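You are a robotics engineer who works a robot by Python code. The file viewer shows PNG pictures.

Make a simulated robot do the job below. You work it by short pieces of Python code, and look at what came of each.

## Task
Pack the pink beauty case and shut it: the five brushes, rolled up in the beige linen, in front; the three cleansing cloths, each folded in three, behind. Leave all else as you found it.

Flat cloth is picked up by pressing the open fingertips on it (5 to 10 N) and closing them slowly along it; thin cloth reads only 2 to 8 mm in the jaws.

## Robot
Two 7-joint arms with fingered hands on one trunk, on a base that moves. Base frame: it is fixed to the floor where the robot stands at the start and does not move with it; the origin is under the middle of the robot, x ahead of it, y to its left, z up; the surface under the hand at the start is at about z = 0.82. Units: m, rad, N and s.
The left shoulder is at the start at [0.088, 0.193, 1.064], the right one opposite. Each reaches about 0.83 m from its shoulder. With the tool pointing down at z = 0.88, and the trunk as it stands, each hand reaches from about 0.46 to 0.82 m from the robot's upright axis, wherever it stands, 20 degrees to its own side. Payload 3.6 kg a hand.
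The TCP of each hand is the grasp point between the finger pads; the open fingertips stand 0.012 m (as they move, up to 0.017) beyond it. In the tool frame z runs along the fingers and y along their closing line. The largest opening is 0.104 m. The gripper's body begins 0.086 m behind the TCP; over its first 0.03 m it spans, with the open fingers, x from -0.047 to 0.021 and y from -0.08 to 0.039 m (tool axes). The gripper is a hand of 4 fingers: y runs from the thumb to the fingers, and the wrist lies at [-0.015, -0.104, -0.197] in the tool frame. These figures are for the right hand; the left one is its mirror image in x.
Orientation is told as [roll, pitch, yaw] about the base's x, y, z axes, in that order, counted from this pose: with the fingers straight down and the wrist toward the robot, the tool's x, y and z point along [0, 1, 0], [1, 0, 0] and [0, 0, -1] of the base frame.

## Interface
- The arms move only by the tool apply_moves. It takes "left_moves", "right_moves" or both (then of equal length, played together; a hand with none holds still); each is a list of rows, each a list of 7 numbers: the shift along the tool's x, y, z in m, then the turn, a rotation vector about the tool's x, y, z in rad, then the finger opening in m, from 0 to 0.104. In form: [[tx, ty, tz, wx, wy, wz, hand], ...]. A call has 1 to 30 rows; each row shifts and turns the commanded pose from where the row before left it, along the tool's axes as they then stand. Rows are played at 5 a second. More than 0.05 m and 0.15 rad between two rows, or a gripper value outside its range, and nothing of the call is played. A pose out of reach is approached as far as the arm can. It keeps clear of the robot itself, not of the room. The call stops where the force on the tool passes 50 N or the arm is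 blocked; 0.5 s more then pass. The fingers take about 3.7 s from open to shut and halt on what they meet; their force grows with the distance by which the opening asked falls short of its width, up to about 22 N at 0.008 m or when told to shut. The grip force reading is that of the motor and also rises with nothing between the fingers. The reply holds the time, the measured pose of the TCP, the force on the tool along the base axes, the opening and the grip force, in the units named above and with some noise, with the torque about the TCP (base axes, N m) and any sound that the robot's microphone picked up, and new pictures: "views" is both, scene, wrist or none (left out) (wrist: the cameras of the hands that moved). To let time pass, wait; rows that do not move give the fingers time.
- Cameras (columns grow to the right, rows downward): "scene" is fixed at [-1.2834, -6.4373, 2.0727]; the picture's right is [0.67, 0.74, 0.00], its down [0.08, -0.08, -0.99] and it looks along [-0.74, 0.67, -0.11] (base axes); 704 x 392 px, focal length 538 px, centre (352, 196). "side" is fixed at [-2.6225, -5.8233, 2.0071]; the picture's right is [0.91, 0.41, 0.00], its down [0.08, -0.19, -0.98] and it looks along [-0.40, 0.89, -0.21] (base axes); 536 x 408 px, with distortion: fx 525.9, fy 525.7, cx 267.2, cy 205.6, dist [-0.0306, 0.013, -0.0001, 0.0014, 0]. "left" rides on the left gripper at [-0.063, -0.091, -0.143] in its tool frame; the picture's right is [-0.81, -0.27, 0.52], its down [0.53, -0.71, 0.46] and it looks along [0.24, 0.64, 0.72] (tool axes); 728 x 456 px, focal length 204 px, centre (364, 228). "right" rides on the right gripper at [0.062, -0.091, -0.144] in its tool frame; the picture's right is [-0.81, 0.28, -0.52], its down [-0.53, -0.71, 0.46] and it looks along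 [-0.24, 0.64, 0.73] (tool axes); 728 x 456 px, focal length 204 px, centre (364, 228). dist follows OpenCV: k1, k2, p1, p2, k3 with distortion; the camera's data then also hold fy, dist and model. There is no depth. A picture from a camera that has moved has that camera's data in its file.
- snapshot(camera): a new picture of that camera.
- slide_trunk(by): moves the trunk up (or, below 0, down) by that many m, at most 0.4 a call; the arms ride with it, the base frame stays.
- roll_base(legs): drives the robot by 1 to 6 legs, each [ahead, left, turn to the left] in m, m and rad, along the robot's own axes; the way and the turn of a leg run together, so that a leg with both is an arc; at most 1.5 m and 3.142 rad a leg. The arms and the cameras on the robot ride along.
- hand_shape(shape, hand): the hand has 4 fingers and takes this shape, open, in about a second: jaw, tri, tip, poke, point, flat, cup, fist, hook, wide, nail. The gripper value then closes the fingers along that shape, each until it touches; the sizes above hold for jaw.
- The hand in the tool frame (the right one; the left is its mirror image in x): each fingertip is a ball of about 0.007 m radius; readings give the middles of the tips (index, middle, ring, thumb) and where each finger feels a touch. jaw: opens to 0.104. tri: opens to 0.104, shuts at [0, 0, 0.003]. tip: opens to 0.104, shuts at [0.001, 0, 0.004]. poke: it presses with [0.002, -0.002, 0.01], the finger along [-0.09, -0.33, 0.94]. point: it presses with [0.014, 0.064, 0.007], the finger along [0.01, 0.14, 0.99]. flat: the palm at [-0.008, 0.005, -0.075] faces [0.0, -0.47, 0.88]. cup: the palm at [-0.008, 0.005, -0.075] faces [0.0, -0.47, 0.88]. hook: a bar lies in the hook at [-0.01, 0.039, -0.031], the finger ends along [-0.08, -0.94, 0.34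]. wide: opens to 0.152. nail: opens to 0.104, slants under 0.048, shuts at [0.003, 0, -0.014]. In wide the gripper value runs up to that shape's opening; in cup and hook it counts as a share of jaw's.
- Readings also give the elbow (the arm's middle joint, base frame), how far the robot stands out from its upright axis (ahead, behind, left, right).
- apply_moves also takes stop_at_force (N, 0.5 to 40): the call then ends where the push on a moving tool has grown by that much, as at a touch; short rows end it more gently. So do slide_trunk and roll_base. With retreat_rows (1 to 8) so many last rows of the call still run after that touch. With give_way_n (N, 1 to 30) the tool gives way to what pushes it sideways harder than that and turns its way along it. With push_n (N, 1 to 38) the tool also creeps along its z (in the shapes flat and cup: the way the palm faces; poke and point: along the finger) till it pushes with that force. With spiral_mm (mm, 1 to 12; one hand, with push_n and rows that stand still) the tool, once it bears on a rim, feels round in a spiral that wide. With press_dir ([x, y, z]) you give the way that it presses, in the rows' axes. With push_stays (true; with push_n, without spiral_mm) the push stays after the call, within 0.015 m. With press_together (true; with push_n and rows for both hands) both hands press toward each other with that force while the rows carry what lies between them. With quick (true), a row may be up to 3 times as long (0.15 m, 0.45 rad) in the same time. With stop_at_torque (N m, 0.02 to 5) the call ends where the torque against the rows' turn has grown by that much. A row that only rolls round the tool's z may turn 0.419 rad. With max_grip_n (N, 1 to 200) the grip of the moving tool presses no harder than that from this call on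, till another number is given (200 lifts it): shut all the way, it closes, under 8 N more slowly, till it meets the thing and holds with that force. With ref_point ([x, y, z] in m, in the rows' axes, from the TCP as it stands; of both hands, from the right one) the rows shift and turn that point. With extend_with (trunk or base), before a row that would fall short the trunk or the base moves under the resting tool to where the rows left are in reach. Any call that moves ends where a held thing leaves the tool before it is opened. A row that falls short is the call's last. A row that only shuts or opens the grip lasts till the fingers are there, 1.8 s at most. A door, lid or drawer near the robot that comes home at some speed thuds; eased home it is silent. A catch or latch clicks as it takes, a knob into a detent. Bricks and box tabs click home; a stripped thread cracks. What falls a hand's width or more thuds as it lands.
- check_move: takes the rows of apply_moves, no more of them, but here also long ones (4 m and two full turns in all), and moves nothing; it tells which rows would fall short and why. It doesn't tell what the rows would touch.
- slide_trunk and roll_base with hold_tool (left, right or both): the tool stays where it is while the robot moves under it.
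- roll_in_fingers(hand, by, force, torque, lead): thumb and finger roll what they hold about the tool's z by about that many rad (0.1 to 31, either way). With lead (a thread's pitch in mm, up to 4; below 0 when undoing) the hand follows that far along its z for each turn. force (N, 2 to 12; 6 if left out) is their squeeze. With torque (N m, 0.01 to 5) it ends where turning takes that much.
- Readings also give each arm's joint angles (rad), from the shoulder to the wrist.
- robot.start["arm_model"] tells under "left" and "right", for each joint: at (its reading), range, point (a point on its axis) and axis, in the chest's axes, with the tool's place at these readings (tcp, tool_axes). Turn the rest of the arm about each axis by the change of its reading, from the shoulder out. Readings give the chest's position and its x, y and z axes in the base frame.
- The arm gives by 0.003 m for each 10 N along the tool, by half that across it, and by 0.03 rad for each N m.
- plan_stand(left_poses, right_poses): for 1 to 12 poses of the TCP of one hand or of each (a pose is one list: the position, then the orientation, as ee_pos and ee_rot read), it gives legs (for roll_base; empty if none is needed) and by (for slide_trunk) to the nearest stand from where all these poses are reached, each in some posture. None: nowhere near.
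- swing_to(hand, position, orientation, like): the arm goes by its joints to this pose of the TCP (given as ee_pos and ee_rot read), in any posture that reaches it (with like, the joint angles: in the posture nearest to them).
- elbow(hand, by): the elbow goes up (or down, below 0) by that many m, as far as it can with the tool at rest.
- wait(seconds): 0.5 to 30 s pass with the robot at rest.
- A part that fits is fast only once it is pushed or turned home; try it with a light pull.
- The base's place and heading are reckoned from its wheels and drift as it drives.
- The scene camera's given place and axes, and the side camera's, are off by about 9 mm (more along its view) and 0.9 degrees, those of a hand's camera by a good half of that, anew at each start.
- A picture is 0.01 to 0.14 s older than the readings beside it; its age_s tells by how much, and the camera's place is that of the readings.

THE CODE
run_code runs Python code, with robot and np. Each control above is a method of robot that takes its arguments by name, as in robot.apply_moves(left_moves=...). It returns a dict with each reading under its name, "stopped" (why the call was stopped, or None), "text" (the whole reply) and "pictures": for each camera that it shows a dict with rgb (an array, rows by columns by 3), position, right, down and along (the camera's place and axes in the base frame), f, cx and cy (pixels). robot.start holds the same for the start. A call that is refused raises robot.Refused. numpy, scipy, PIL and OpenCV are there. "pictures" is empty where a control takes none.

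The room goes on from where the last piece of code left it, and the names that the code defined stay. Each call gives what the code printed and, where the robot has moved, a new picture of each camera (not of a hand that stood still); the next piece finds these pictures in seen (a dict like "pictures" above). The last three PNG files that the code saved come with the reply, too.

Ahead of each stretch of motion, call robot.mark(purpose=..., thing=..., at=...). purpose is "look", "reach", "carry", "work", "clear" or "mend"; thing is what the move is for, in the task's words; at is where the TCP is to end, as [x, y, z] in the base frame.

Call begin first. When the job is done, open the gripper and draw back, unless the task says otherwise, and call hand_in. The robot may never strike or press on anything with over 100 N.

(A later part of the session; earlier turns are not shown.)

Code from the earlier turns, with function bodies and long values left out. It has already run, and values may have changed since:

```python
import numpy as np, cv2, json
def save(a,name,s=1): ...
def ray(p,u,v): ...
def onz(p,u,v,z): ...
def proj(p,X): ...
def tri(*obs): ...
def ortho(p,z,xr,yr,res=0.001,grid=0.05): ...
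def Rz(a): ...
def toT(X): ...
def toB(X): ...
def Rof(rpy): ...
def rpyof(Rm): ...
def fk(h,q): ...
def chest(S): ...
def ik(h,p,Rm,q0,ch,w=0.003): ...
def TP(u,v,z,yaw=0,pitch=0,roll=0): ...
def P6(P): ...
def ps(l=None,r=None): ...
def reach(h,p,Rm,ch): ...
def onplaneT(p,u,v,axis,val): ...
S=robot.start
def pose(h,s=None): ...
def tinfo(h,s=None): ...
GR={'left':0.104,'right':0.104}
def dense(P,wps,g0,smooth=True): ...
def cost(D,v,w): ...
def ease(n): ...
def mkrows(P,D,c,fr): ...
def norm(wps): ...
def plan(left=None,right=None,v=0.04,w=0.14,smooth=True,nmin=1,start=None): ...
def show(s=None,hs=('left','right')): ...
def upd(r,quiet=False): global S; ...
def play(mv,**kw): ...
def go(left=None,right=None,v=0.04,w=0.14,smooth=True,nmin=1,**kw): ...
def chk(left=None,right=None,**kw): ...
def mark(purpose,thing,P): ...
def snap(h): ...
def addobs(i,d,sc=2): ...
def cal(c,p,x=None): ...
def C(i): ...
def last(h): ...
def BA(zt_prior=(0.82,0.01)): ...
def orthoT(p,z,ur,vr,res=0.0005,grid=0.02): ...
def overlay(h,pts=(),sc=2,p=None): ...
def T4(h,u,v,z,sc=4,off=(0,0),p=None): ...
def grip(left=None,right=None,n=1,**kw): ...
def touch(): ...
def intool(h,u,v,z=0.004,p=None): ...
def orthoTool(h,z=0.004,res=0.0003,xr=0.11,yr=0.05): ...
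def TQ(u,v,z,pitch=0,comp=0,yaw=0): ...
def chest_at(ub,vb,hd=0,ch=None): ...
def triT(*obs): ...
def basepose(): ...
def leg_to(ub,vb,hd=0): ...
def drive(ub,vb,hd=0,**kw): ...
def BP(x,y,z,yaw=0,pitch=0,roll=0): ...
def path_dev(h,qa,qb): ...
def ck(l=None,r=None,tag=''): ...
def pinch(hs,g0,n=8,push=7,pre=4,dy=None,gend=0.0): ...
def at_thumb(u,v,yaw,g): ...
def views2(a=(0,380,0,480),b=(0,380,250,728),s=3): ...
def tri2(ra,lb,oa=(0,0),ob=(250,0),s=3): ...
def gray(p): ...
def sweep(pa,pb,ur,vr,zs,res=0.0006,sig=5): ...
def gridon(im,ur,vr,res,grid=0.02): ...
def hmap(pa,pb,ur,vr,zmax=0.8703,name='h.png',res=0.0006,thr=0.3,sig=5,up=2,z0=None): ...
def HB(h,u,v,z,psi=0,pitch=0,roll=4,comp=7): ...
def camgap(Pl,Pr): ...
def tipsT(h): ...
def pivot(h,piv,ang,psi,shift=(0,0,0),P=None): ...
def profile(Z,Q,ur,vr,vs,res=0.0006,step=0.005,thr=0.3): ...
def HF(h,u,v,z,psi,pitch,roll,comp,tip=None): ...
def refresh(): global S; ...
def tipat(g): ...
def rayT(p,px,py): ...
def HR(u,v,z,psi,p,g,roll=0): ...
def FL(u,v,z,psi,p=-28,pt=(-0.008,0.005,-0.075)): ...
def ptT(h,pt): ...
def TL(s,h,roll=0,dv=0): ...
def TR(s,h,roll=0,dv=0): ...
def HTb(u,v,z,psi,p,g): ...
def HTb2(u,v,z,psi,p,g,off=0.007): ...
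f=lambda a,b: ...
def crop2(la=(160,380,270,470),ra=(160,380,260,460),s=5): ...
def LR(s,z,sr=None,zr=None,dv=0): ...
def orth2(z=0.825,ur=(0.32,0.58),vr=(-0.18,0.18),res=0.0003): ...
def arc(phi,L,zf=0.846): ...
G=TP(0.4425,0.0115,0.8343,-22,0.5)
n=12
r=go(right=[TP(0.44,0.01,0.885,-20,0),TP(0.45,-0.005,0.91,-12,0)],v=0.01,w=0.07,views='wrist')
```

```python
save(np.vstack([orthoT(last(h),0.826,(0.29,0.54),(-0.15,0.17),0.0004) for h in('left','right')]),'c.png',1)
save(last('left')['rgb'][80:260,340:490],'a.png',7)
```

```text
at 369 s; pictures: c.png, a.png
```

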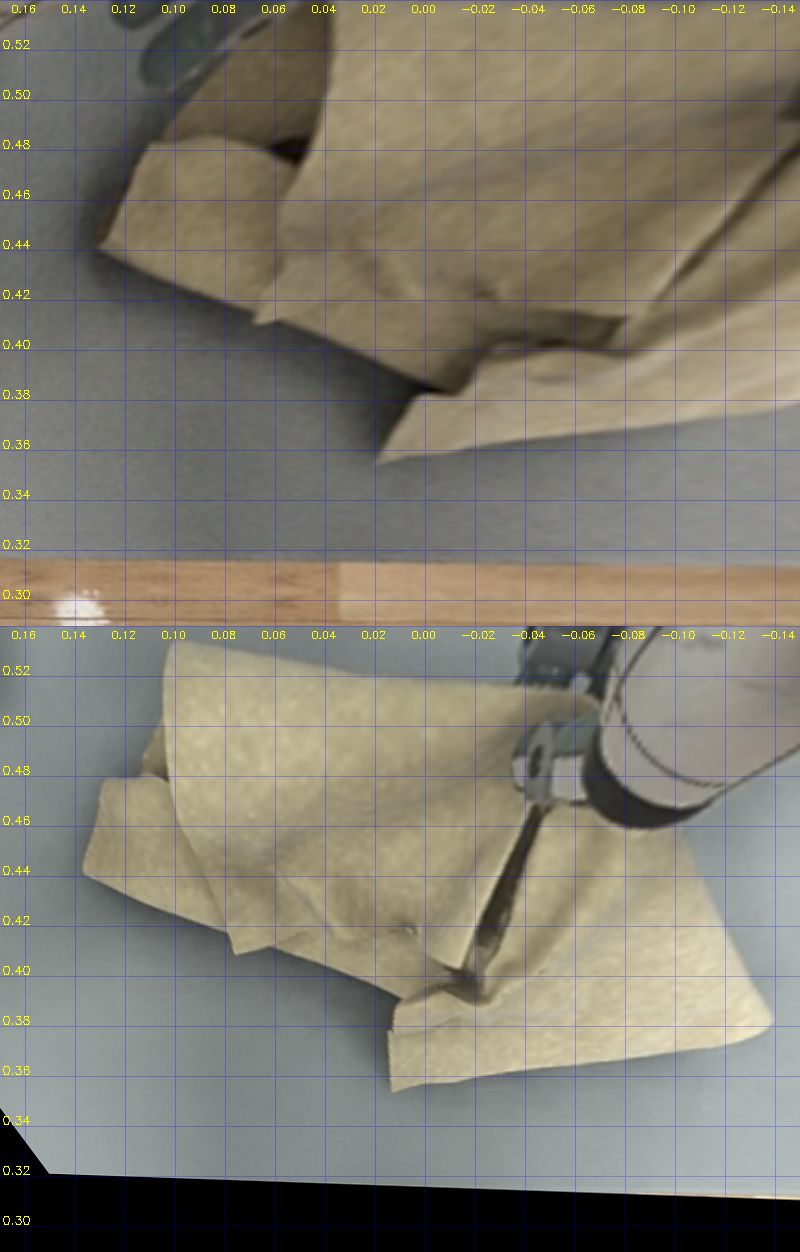

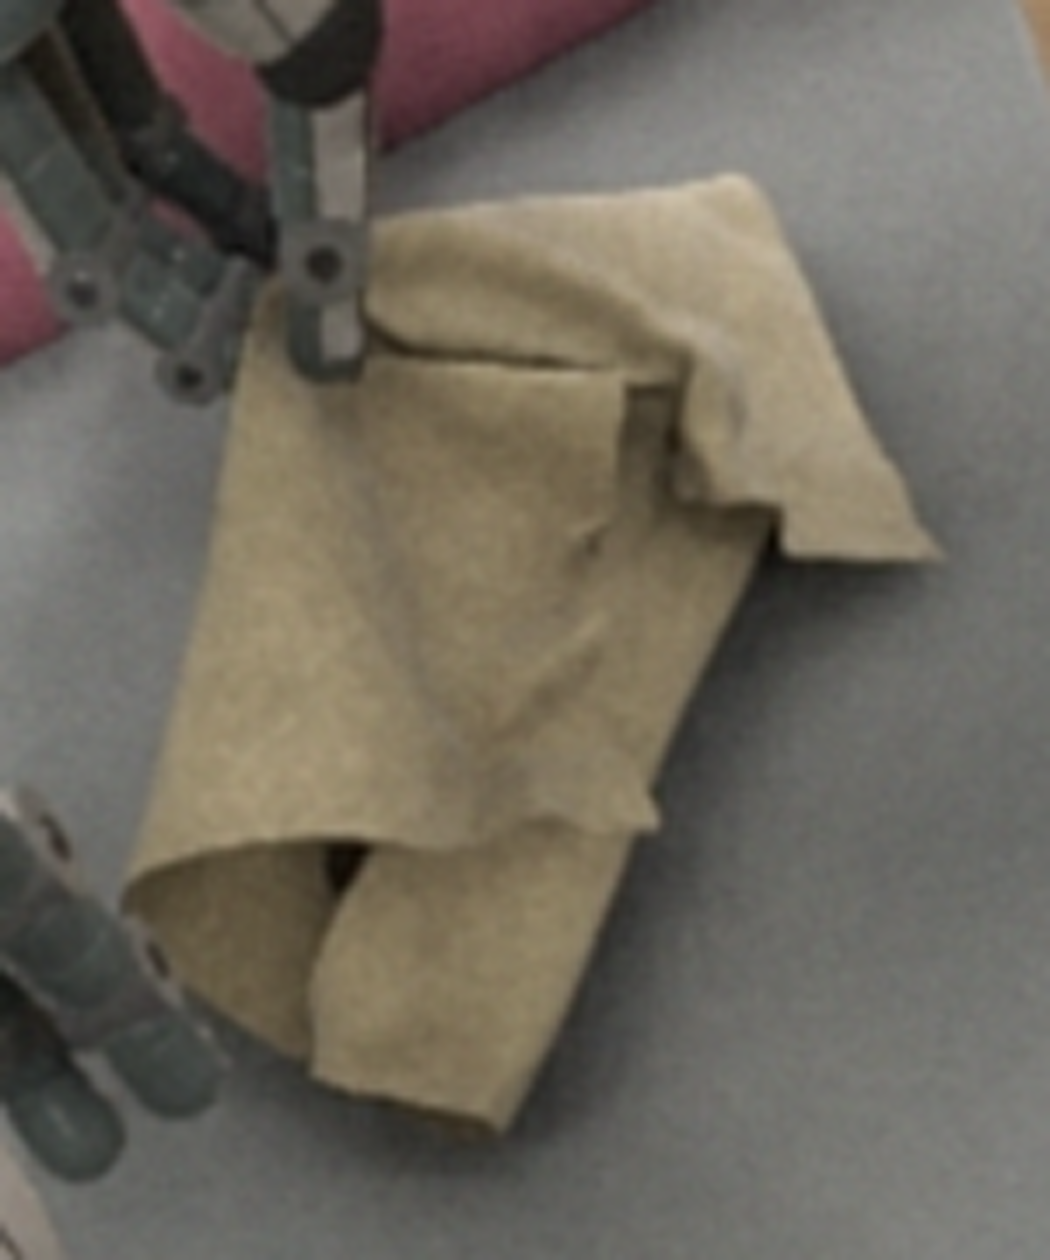

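```python
Rr=[TP(0.427,0.006,0.904,-18,10),TP(0.404,0.016,0.884,-21.5,20),TP(0.395,0.02,0.858,-21.5,20)]
ck(None,Rr,'lay');print(camgap(pose('left'),Rr[-1]))
mark('mend','beige linen',Rr[-1])
r=go(right=Rr,v=0.014,w=0.1,views='wrist')
print(r['stopped']);show();touch();snap('left');views2(a=(100,456,100,560),b=(20,300,300,620))
save(np.vstack([orthoT(last(h),0.828,(0.29,0.54),(-0.15,0.17),0.0004) for h in('left','right')]),'c.png',1)
```

```text
lay | every row is in reach
0.18089922147786344
   right_touch: [-, [-0.012, 0.0258, 0.0014], -, -] | right joints allow a turn about the tool's z of: [1.571, -2.967] | stops so far: 1
None
left uvz,yaw,pitch,roll [0.4499, 0.2006, 0.9059, -64.9, -5.3, 0.1] w 0.0597 gf 0.1 F [-0.9, 0.3, 0.1] q [1.723, 0.991, -1.04, 1.635, 1.763, -1.138, -0.614]
right uvz,yaw,pitch,roll [0.3953, 0.0201, 0.8596, -21.5, 19.8, -0.1] w 0.0055 gf 12.1 F [0.7, -0.1, 2.9] q [2.244, 0.307, -1.791, 1.702, 1.354, -1.435, 1.796]
left touch None tips [[-0.009, 0.0372, 0.0046], [0.0078, 0.0365, 0.0027], [0.0255, -0.0082, -0.0545], [0.0005, -0.0374, 0.0034]]
right touch [None, [-0.012, 0.0258, 0.0014], None, None] tips [[0.0064, 0.011, 0.0036], [-0.0113, 0.0067, 0.002], [-0.0277, 0.0049, -0.0004], [0.0005, -0.0022, 0.0011]]
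at 371 s; pictures: scene, right, side, a.png, b.png, c.png
```

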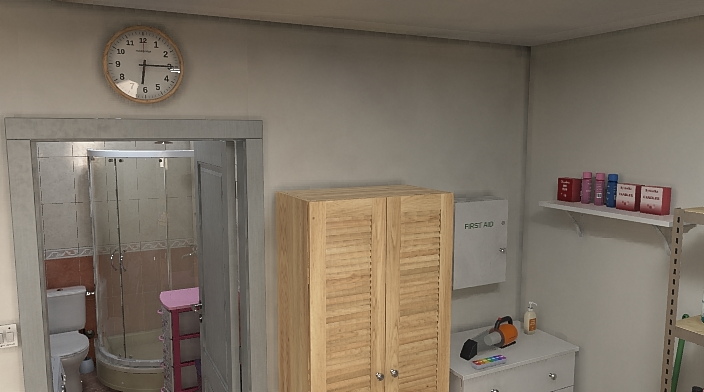

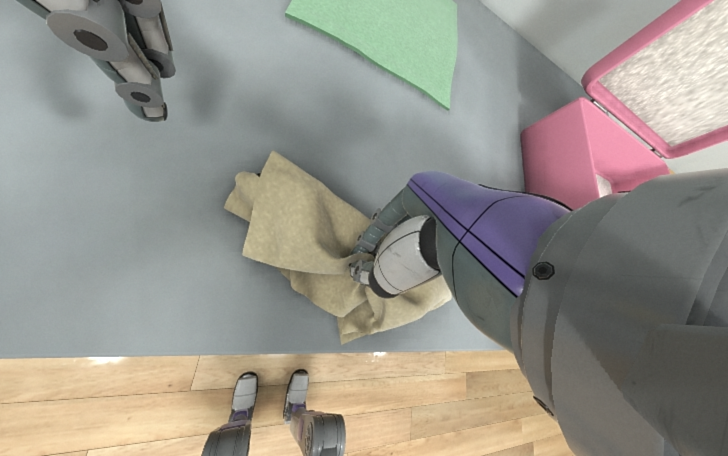

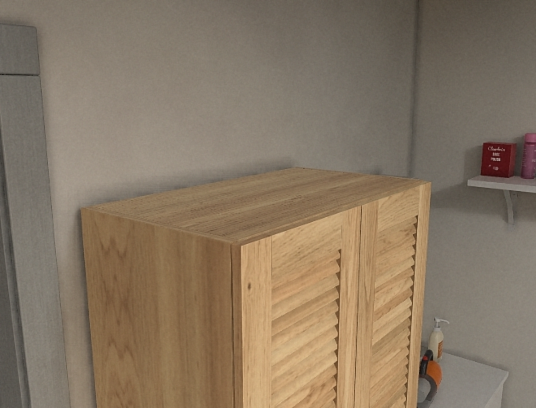

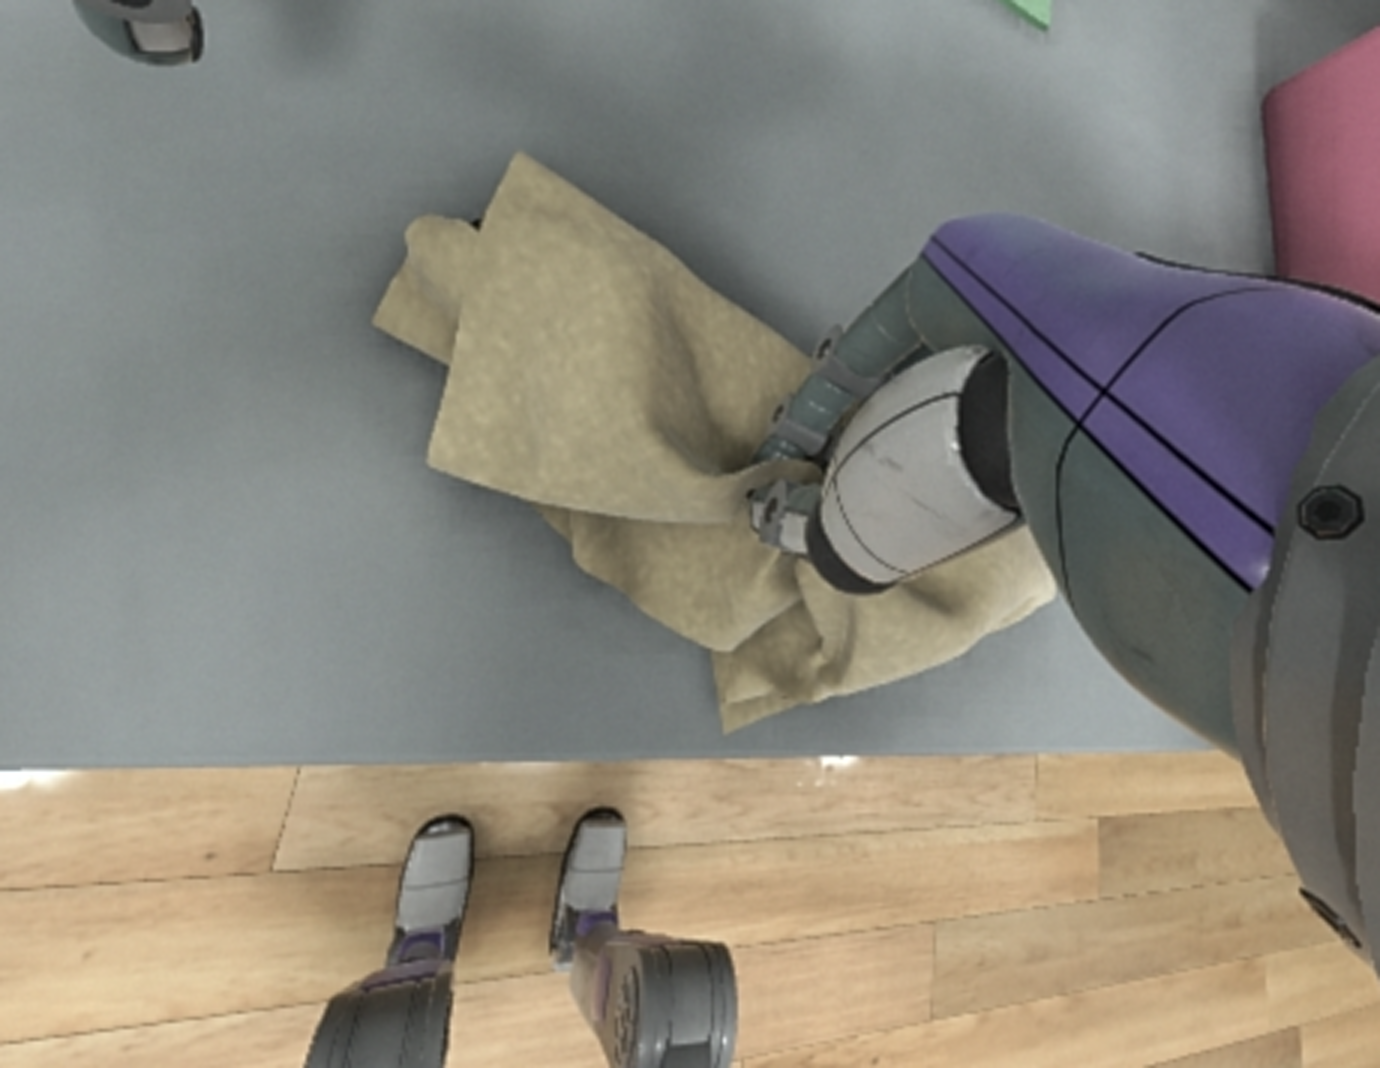

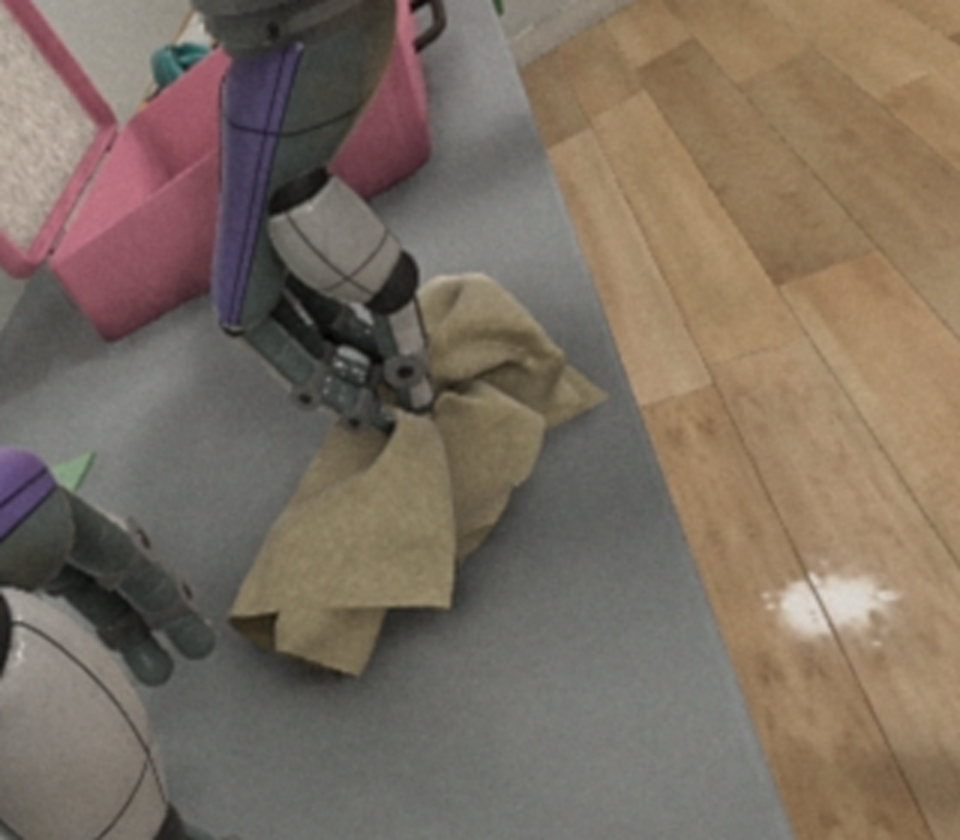

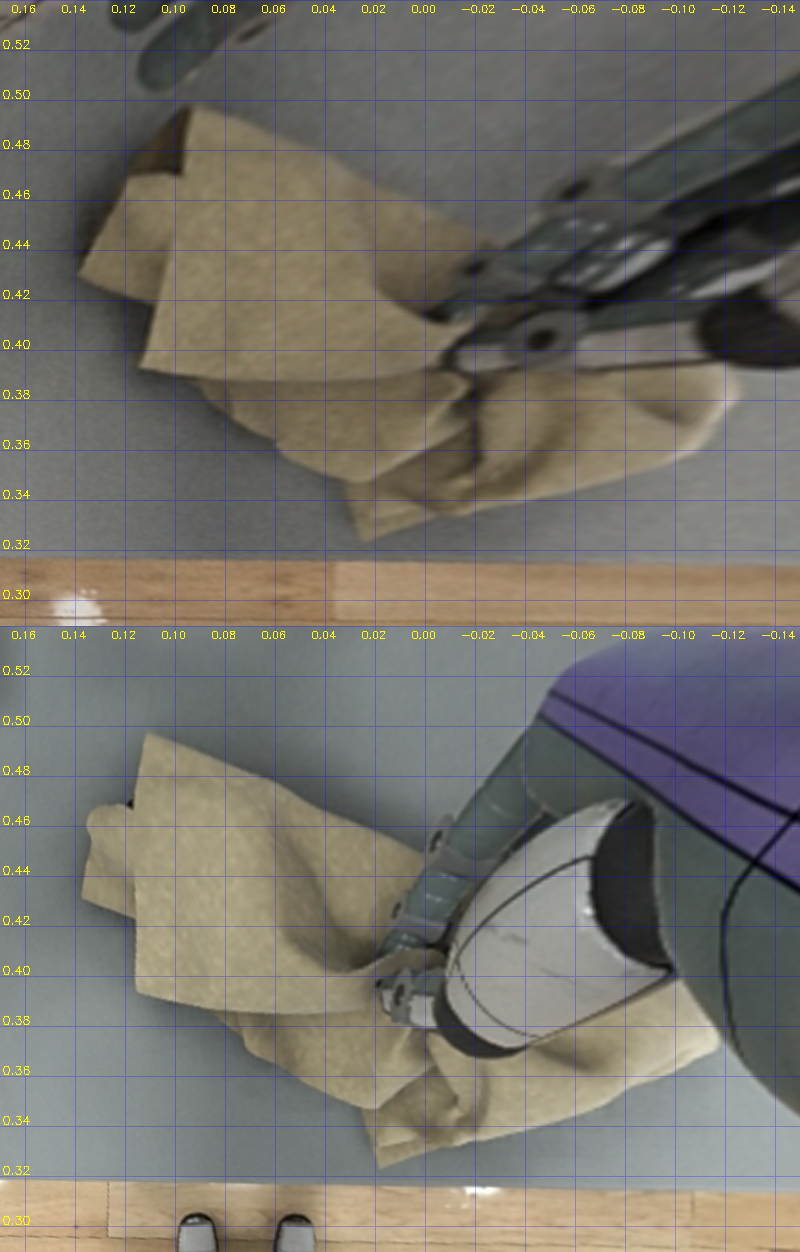

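```python
m=tipsT('right')[1]
Rr=[HR(m[0],m[1],m[2]+0.003,-21.5,3,0.03),HR(m[0]+0.003,m[1],m[2]+0.008,-21.5,-8,0.06),(TP(0.405,0.012,0.90,-21.5,0),0.09)]
ck(None,Rr,'open')
mark('clear','beige linen',Rr[-1][0])
r=go(right=Rr,v=0.014,w=0.1,views='wrist',max_grip_n=200)
print(r['stopped']);show();touch();snap('left');views2(a=(100,456,100,560),b=(20,300,300,620))
save(np.vstack([orthoT(last(h),0.828,(0.29,0.54),(-0.15,0.17),0.0004) for h in('left','right')]),'c.png',1)
```

```text
open | every row is in reach
   right joints allow a turn about the tool's z of: [1.745, -4.189] | stops so far: 1
None
left uvz,yaw,pitch,roll [0.45, 0.2006, 0.9057, -64.9, -5.3, 0.1] w 0.0597 gf 0.1 F [-0.7, 0.7, -0.1] q [1.724, 0.991, -1.038, 1.635, 1.763, -1.14, -0.614]
right uvz,yaw,pitch,roll [0.4051, 0.0115, 0.8988, -21.4, 0.1, 0.4] w 0.0893 gf 0.1 F [0.3, 0.3, 0.3] q [2.379, 0.271, -1.864, 1.902, 1.131, -1.548, 2.039]
left touch None tips [[-0.009, 0.0372, 0.0046], [0.0078, 0.0365, 0.0027], [0.0255, -0.0082, -0.0545], [0.0005, -0.0374, 0.0034]]
right touch None tips [[0.0066, 0.051, 0.0041], [-0.0124, 0.0522, 0.0043], [-0.028, 0.0513, 0.0009], [-0.0004, -0.0534, 0.0034]]
at 374 s; pictures: scene, right, side, a.png, b.png, c.png
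```

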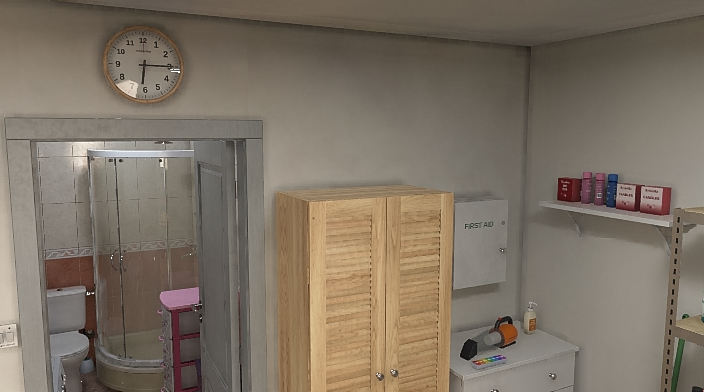

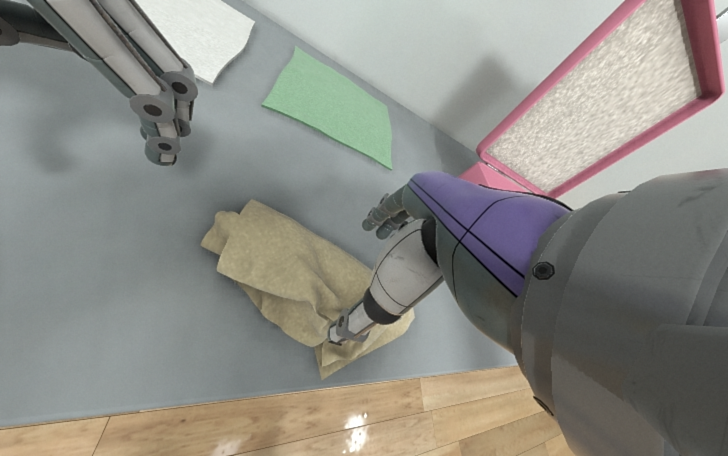

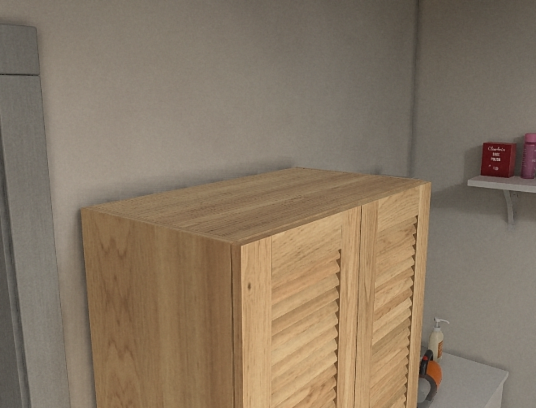

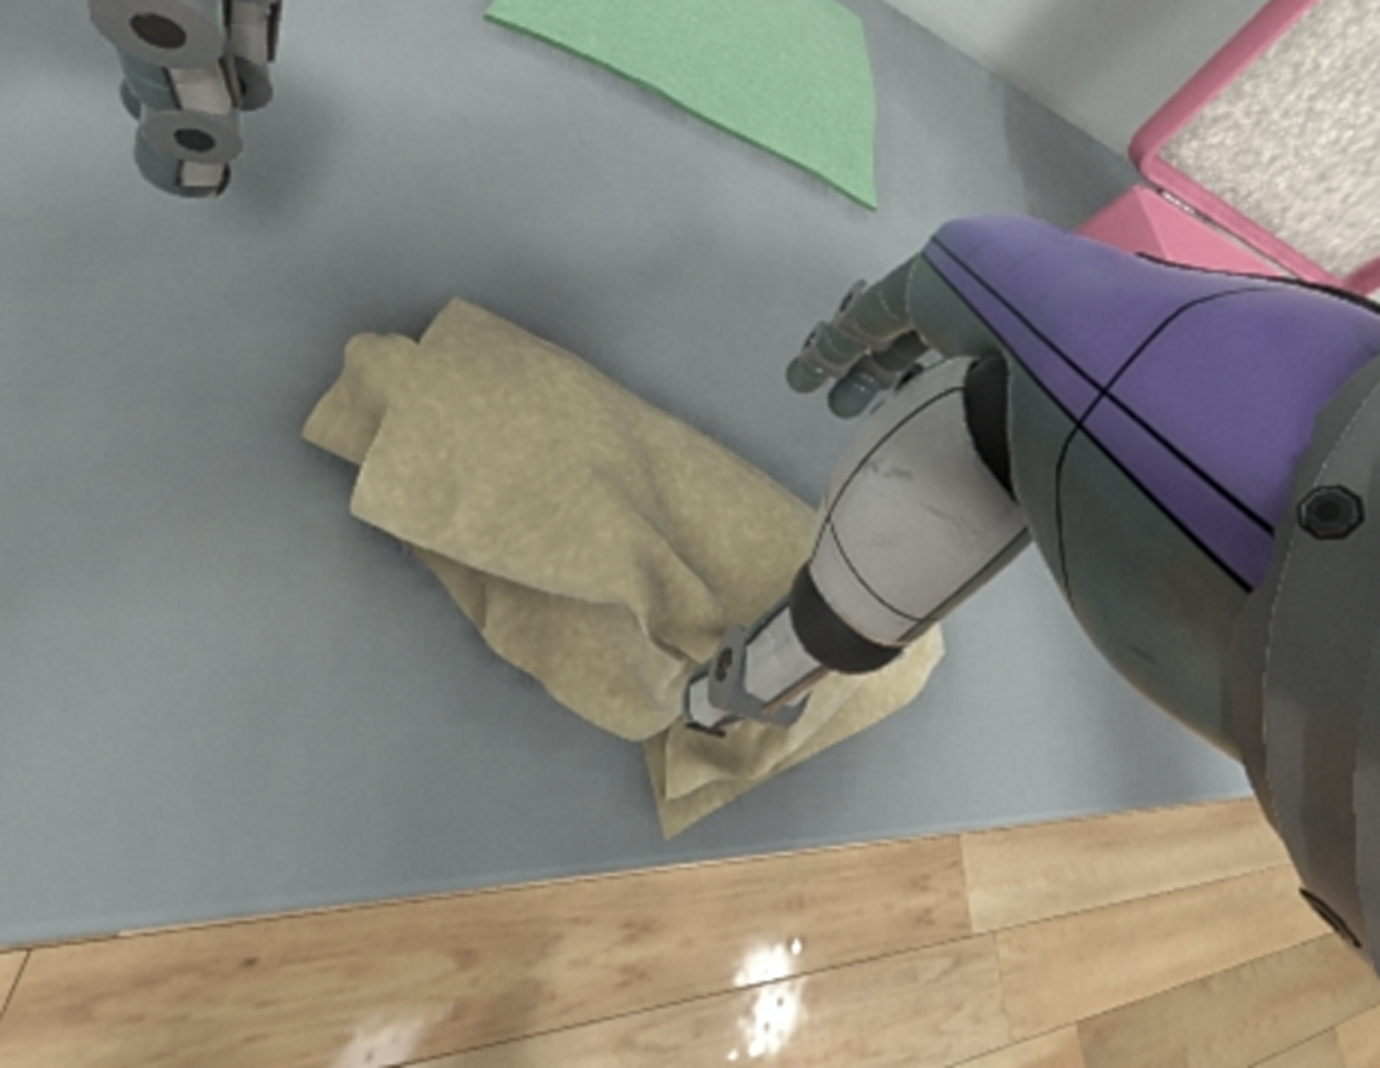

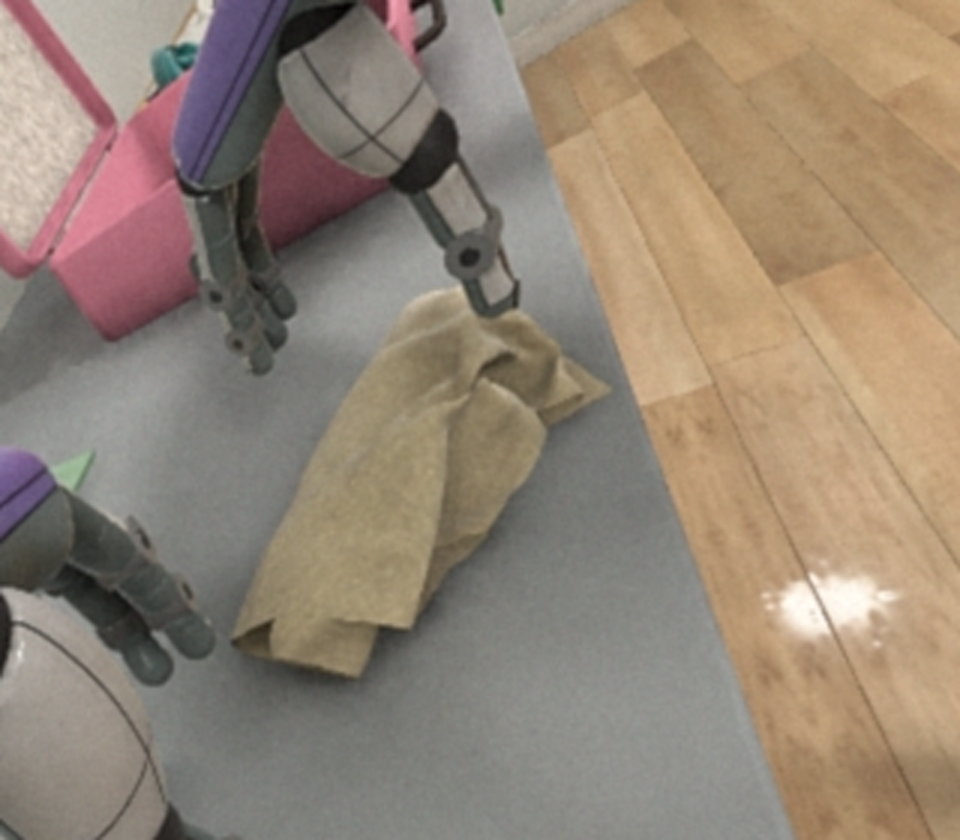

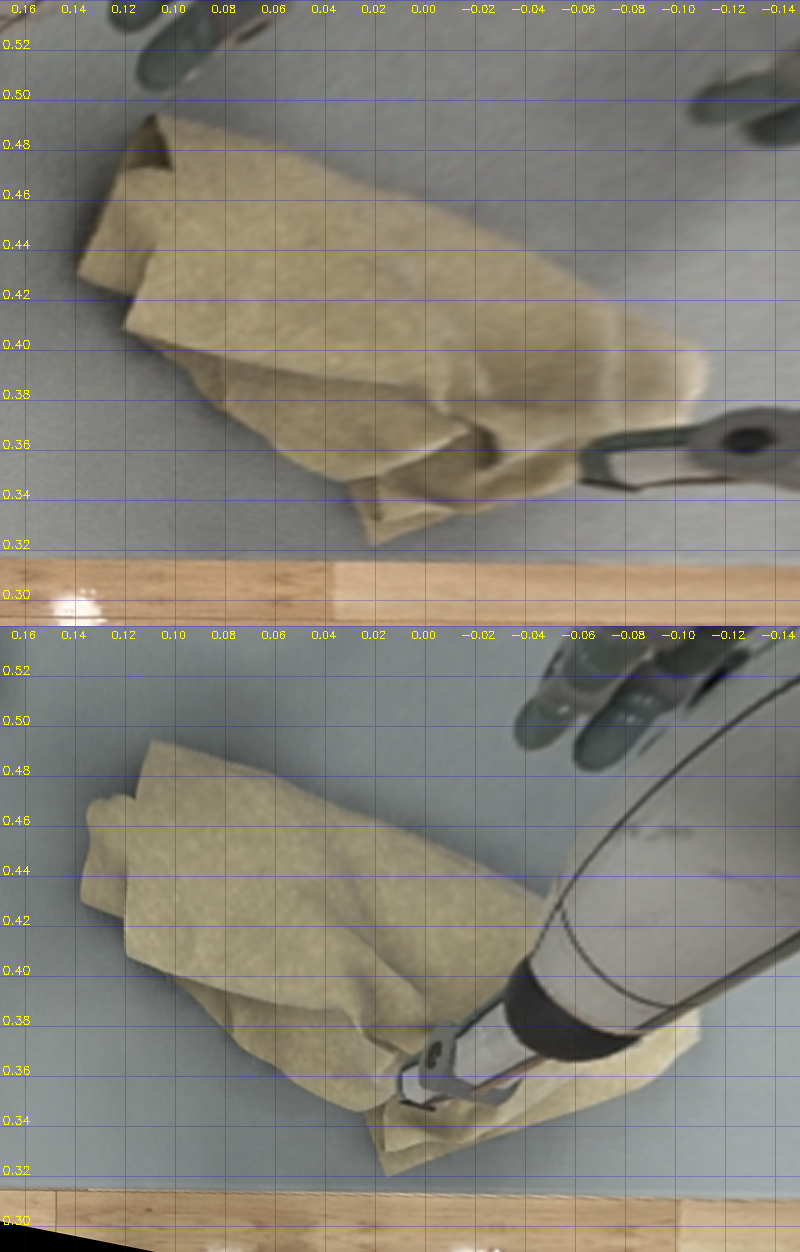

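```python
G=TP(0.426,0.028,0.8345,-22.5,0.5)
mark('reach','brushes rolled in the linen',G)
r=go(right=[(TP(0.425,0.027,0.868,-22.5,0.5),0.087),(G,0.086)],v=0.014)
n=10
r=play({'right_moves':[[0,0,0,0,0,0,0.086]]*5+[[0,-0.016/n,0,0,0,0,float(x)] for x in np.linspace(0.086,0.052,n+1)[1:]]+[[0,0,0,0,0,0,0.052]]*2},push_n=6,views='wrist')
print(r['stopped']);show();touch();print(tipsT('right'));snap('left');views2(a=(100,456,100,560),b=(20,300,300,620))
```

```text
right joints allow a turn about the tool's z of: [1.92, -1.222] | stops so far: 1
   right_touch: [[0.0093, 0.0345, 0.0099], [-0.0075, 0.0331, 0.0107], -, [0.0, -0.0257, 0.0028]] | right joints allow a turn about the tool's z of: [1.571, -1.396] | stops so far: 1
None
left uvz,yaw,pitch,roll [0.4498, 0.2006, 0.9057, -64.9, -5.3, 0.1] w 0.0597 gf 0.1 F [-0.7, 0.6, -0.2] q [1.721, 0.991, -1.04, 1.635, 1.763, -1.138, -0.614]
right uvz,yaw,pitch,roll [0.4122, 0.0331, 0.8318, -22.5, 0.2, -0.1] w 0.0526 gf 2.1 F [1.5, -0.5, 5.7] q [2.236, 0.166, -1.934, 1.772, 1.019, -1.508, 2.094]
left touch None tips [[-0.009, 0.0372, 0.0046], [0.0078, 0.0365, 0.0027], [0.0255, -0.0082, -0.0545], [0.0005, -0.0374, 0.0034]]
right touch [[0.0093, 0.0345, 0.0099], [-0.0075, 0.0331, 0.0107], None, [0.0, -0.0257, 0.0028]] tips [[0.0055, 0.0348, 0.0041], [-0.0116, 0.0332, 0.0041], [-0.0275, 0.0342, 0.0001], [0.0, -0.0331, 0.0038]]
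[[ 0.4464  0.0249  0.8275]
 [ 0.4384  0.0097  0.8276]
 [ 0.4333 -0.0054  0.8316]
 [ 0.3816  0.0458  0.8281]]
at 380 s; pictures: scene, right, side, a.png, b.png
```

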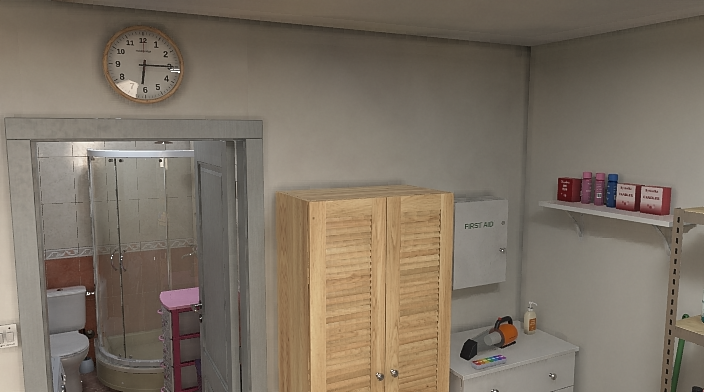

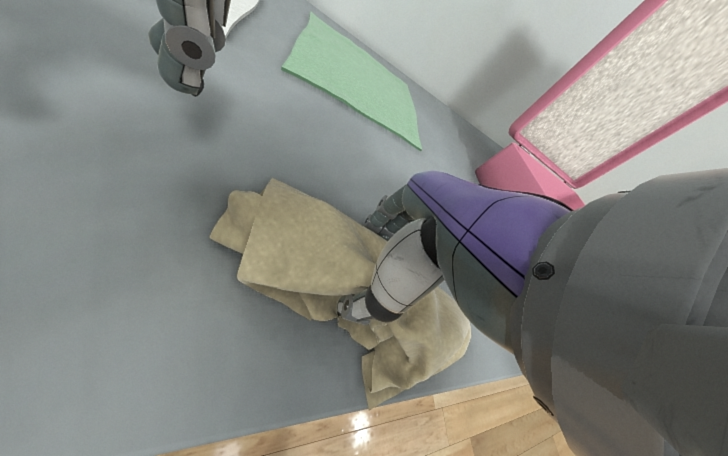

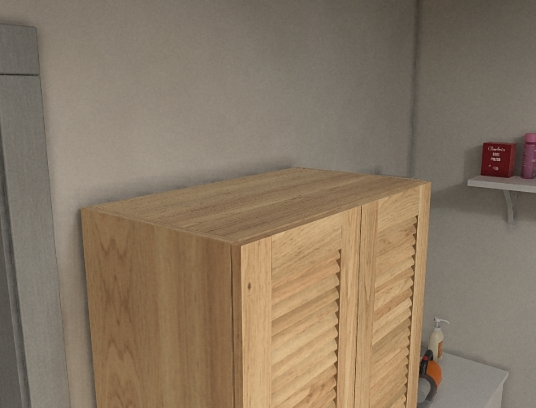

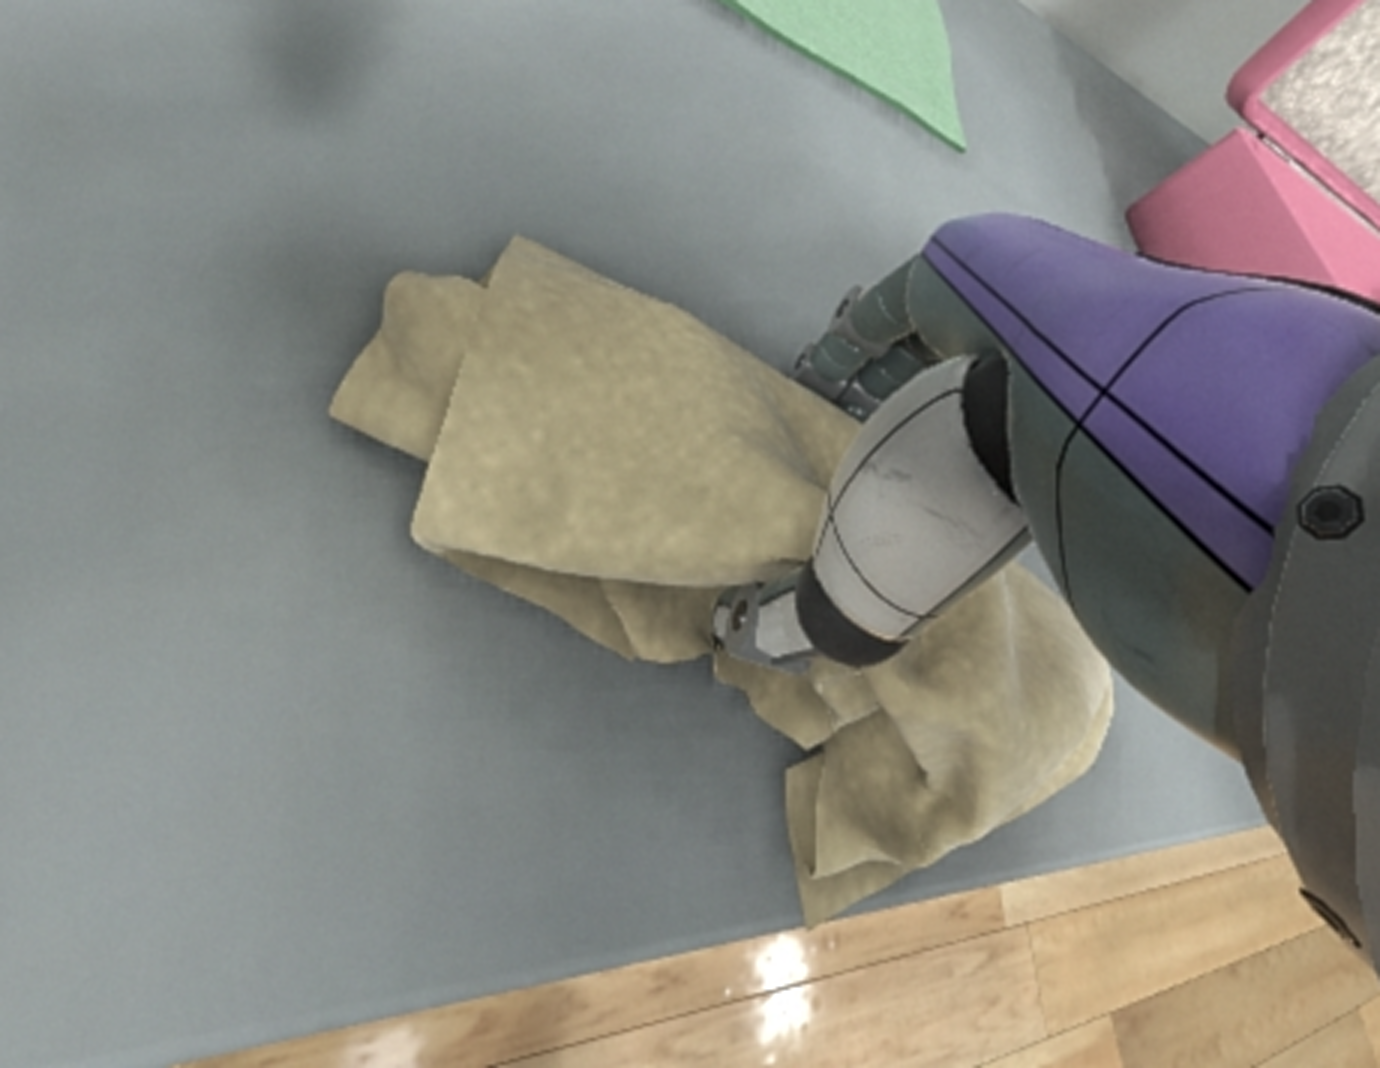

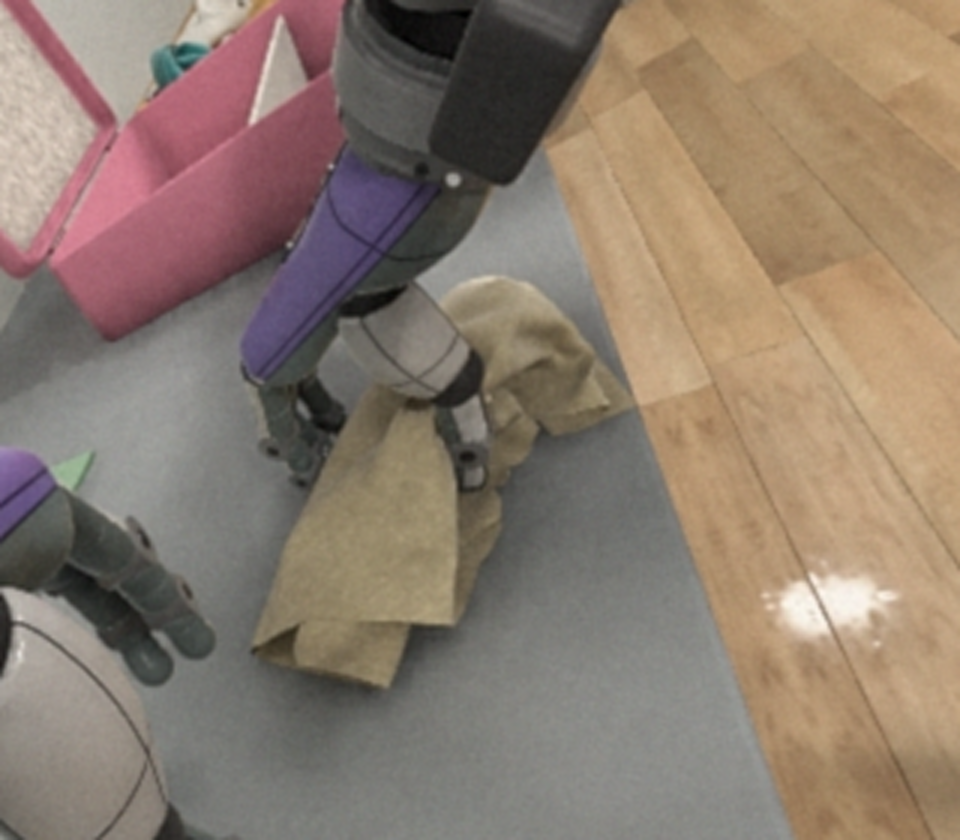

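```python
n=10
r=play({'right_moves':[[0,0,0,0,0,0,float(x)] for x in np.linspace(0.052,0.0,n+1)[1:]]+[[0]*7]*3},push_n=6,max_grip_n=16,views='wrist')
print(r['stopped']);show();touch();print(tipsT('right'));snap('left');views2(a=(100,456,100,560),b=(20,300,300,620))
```

```text
right_touch: [[0.0078, 0.032, 0.0065], [-0.0095, 0.0327, 0.01], -, [-0.0003, -0.0247, 0.0032]] | right joints allow a turn about the tool's z of: [1.571, -1.396] | stops so far: 1
None
left uvz,yaw,pitch,roll [0.4498, 0.2006, 0.9057, -64.9, -5.3, 0.1] w 0.0597 gf 0.1 F [-0.8, 0.6, -0.1] q [1.721, 0.991, -1.04, 1.635, 1.763, -1.138, -0.614]
right uvz,yaw,pitch,roll [0.412, 0.0334, 0.8319, -22.5, 0.3, -0.1] w 0.0503 gf 16.3 F [0.9, -0.8, 5.6] q [2.236, 0.164, -1.932, 1.77, 1.021, -1.51, 2.093]
left touch None tips [[-0.009, 0.0372, 0.0046], [0.0078, 0.0365, 0.0027], [0.0255, -0.0082, -0.0545], [0.0005, -0.0374, 0.0034]]
right touch [[0.0078, 0.032, 0.0065], [-0.0095, 0.0327, 0.01], None, [-0.0003, -0.0247, 0.0032]] tips [[0.0059, 0.0343, 0.0034], [-0.0116, 0.0332, 0.0041], [-0.0281, 0.0339, 0.0008], [0.0, -0.0319, 0.0033]]
[[ 0.446   0.0257  0.8283]
 [ 0.4382  0.01    0.8277]
 [ 0.4326 -0.0055  0.831 ]
 [ 0.3825  0.0456  0.8288]]
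at 387 s; pictures: scene, side, a.png, b.png
```

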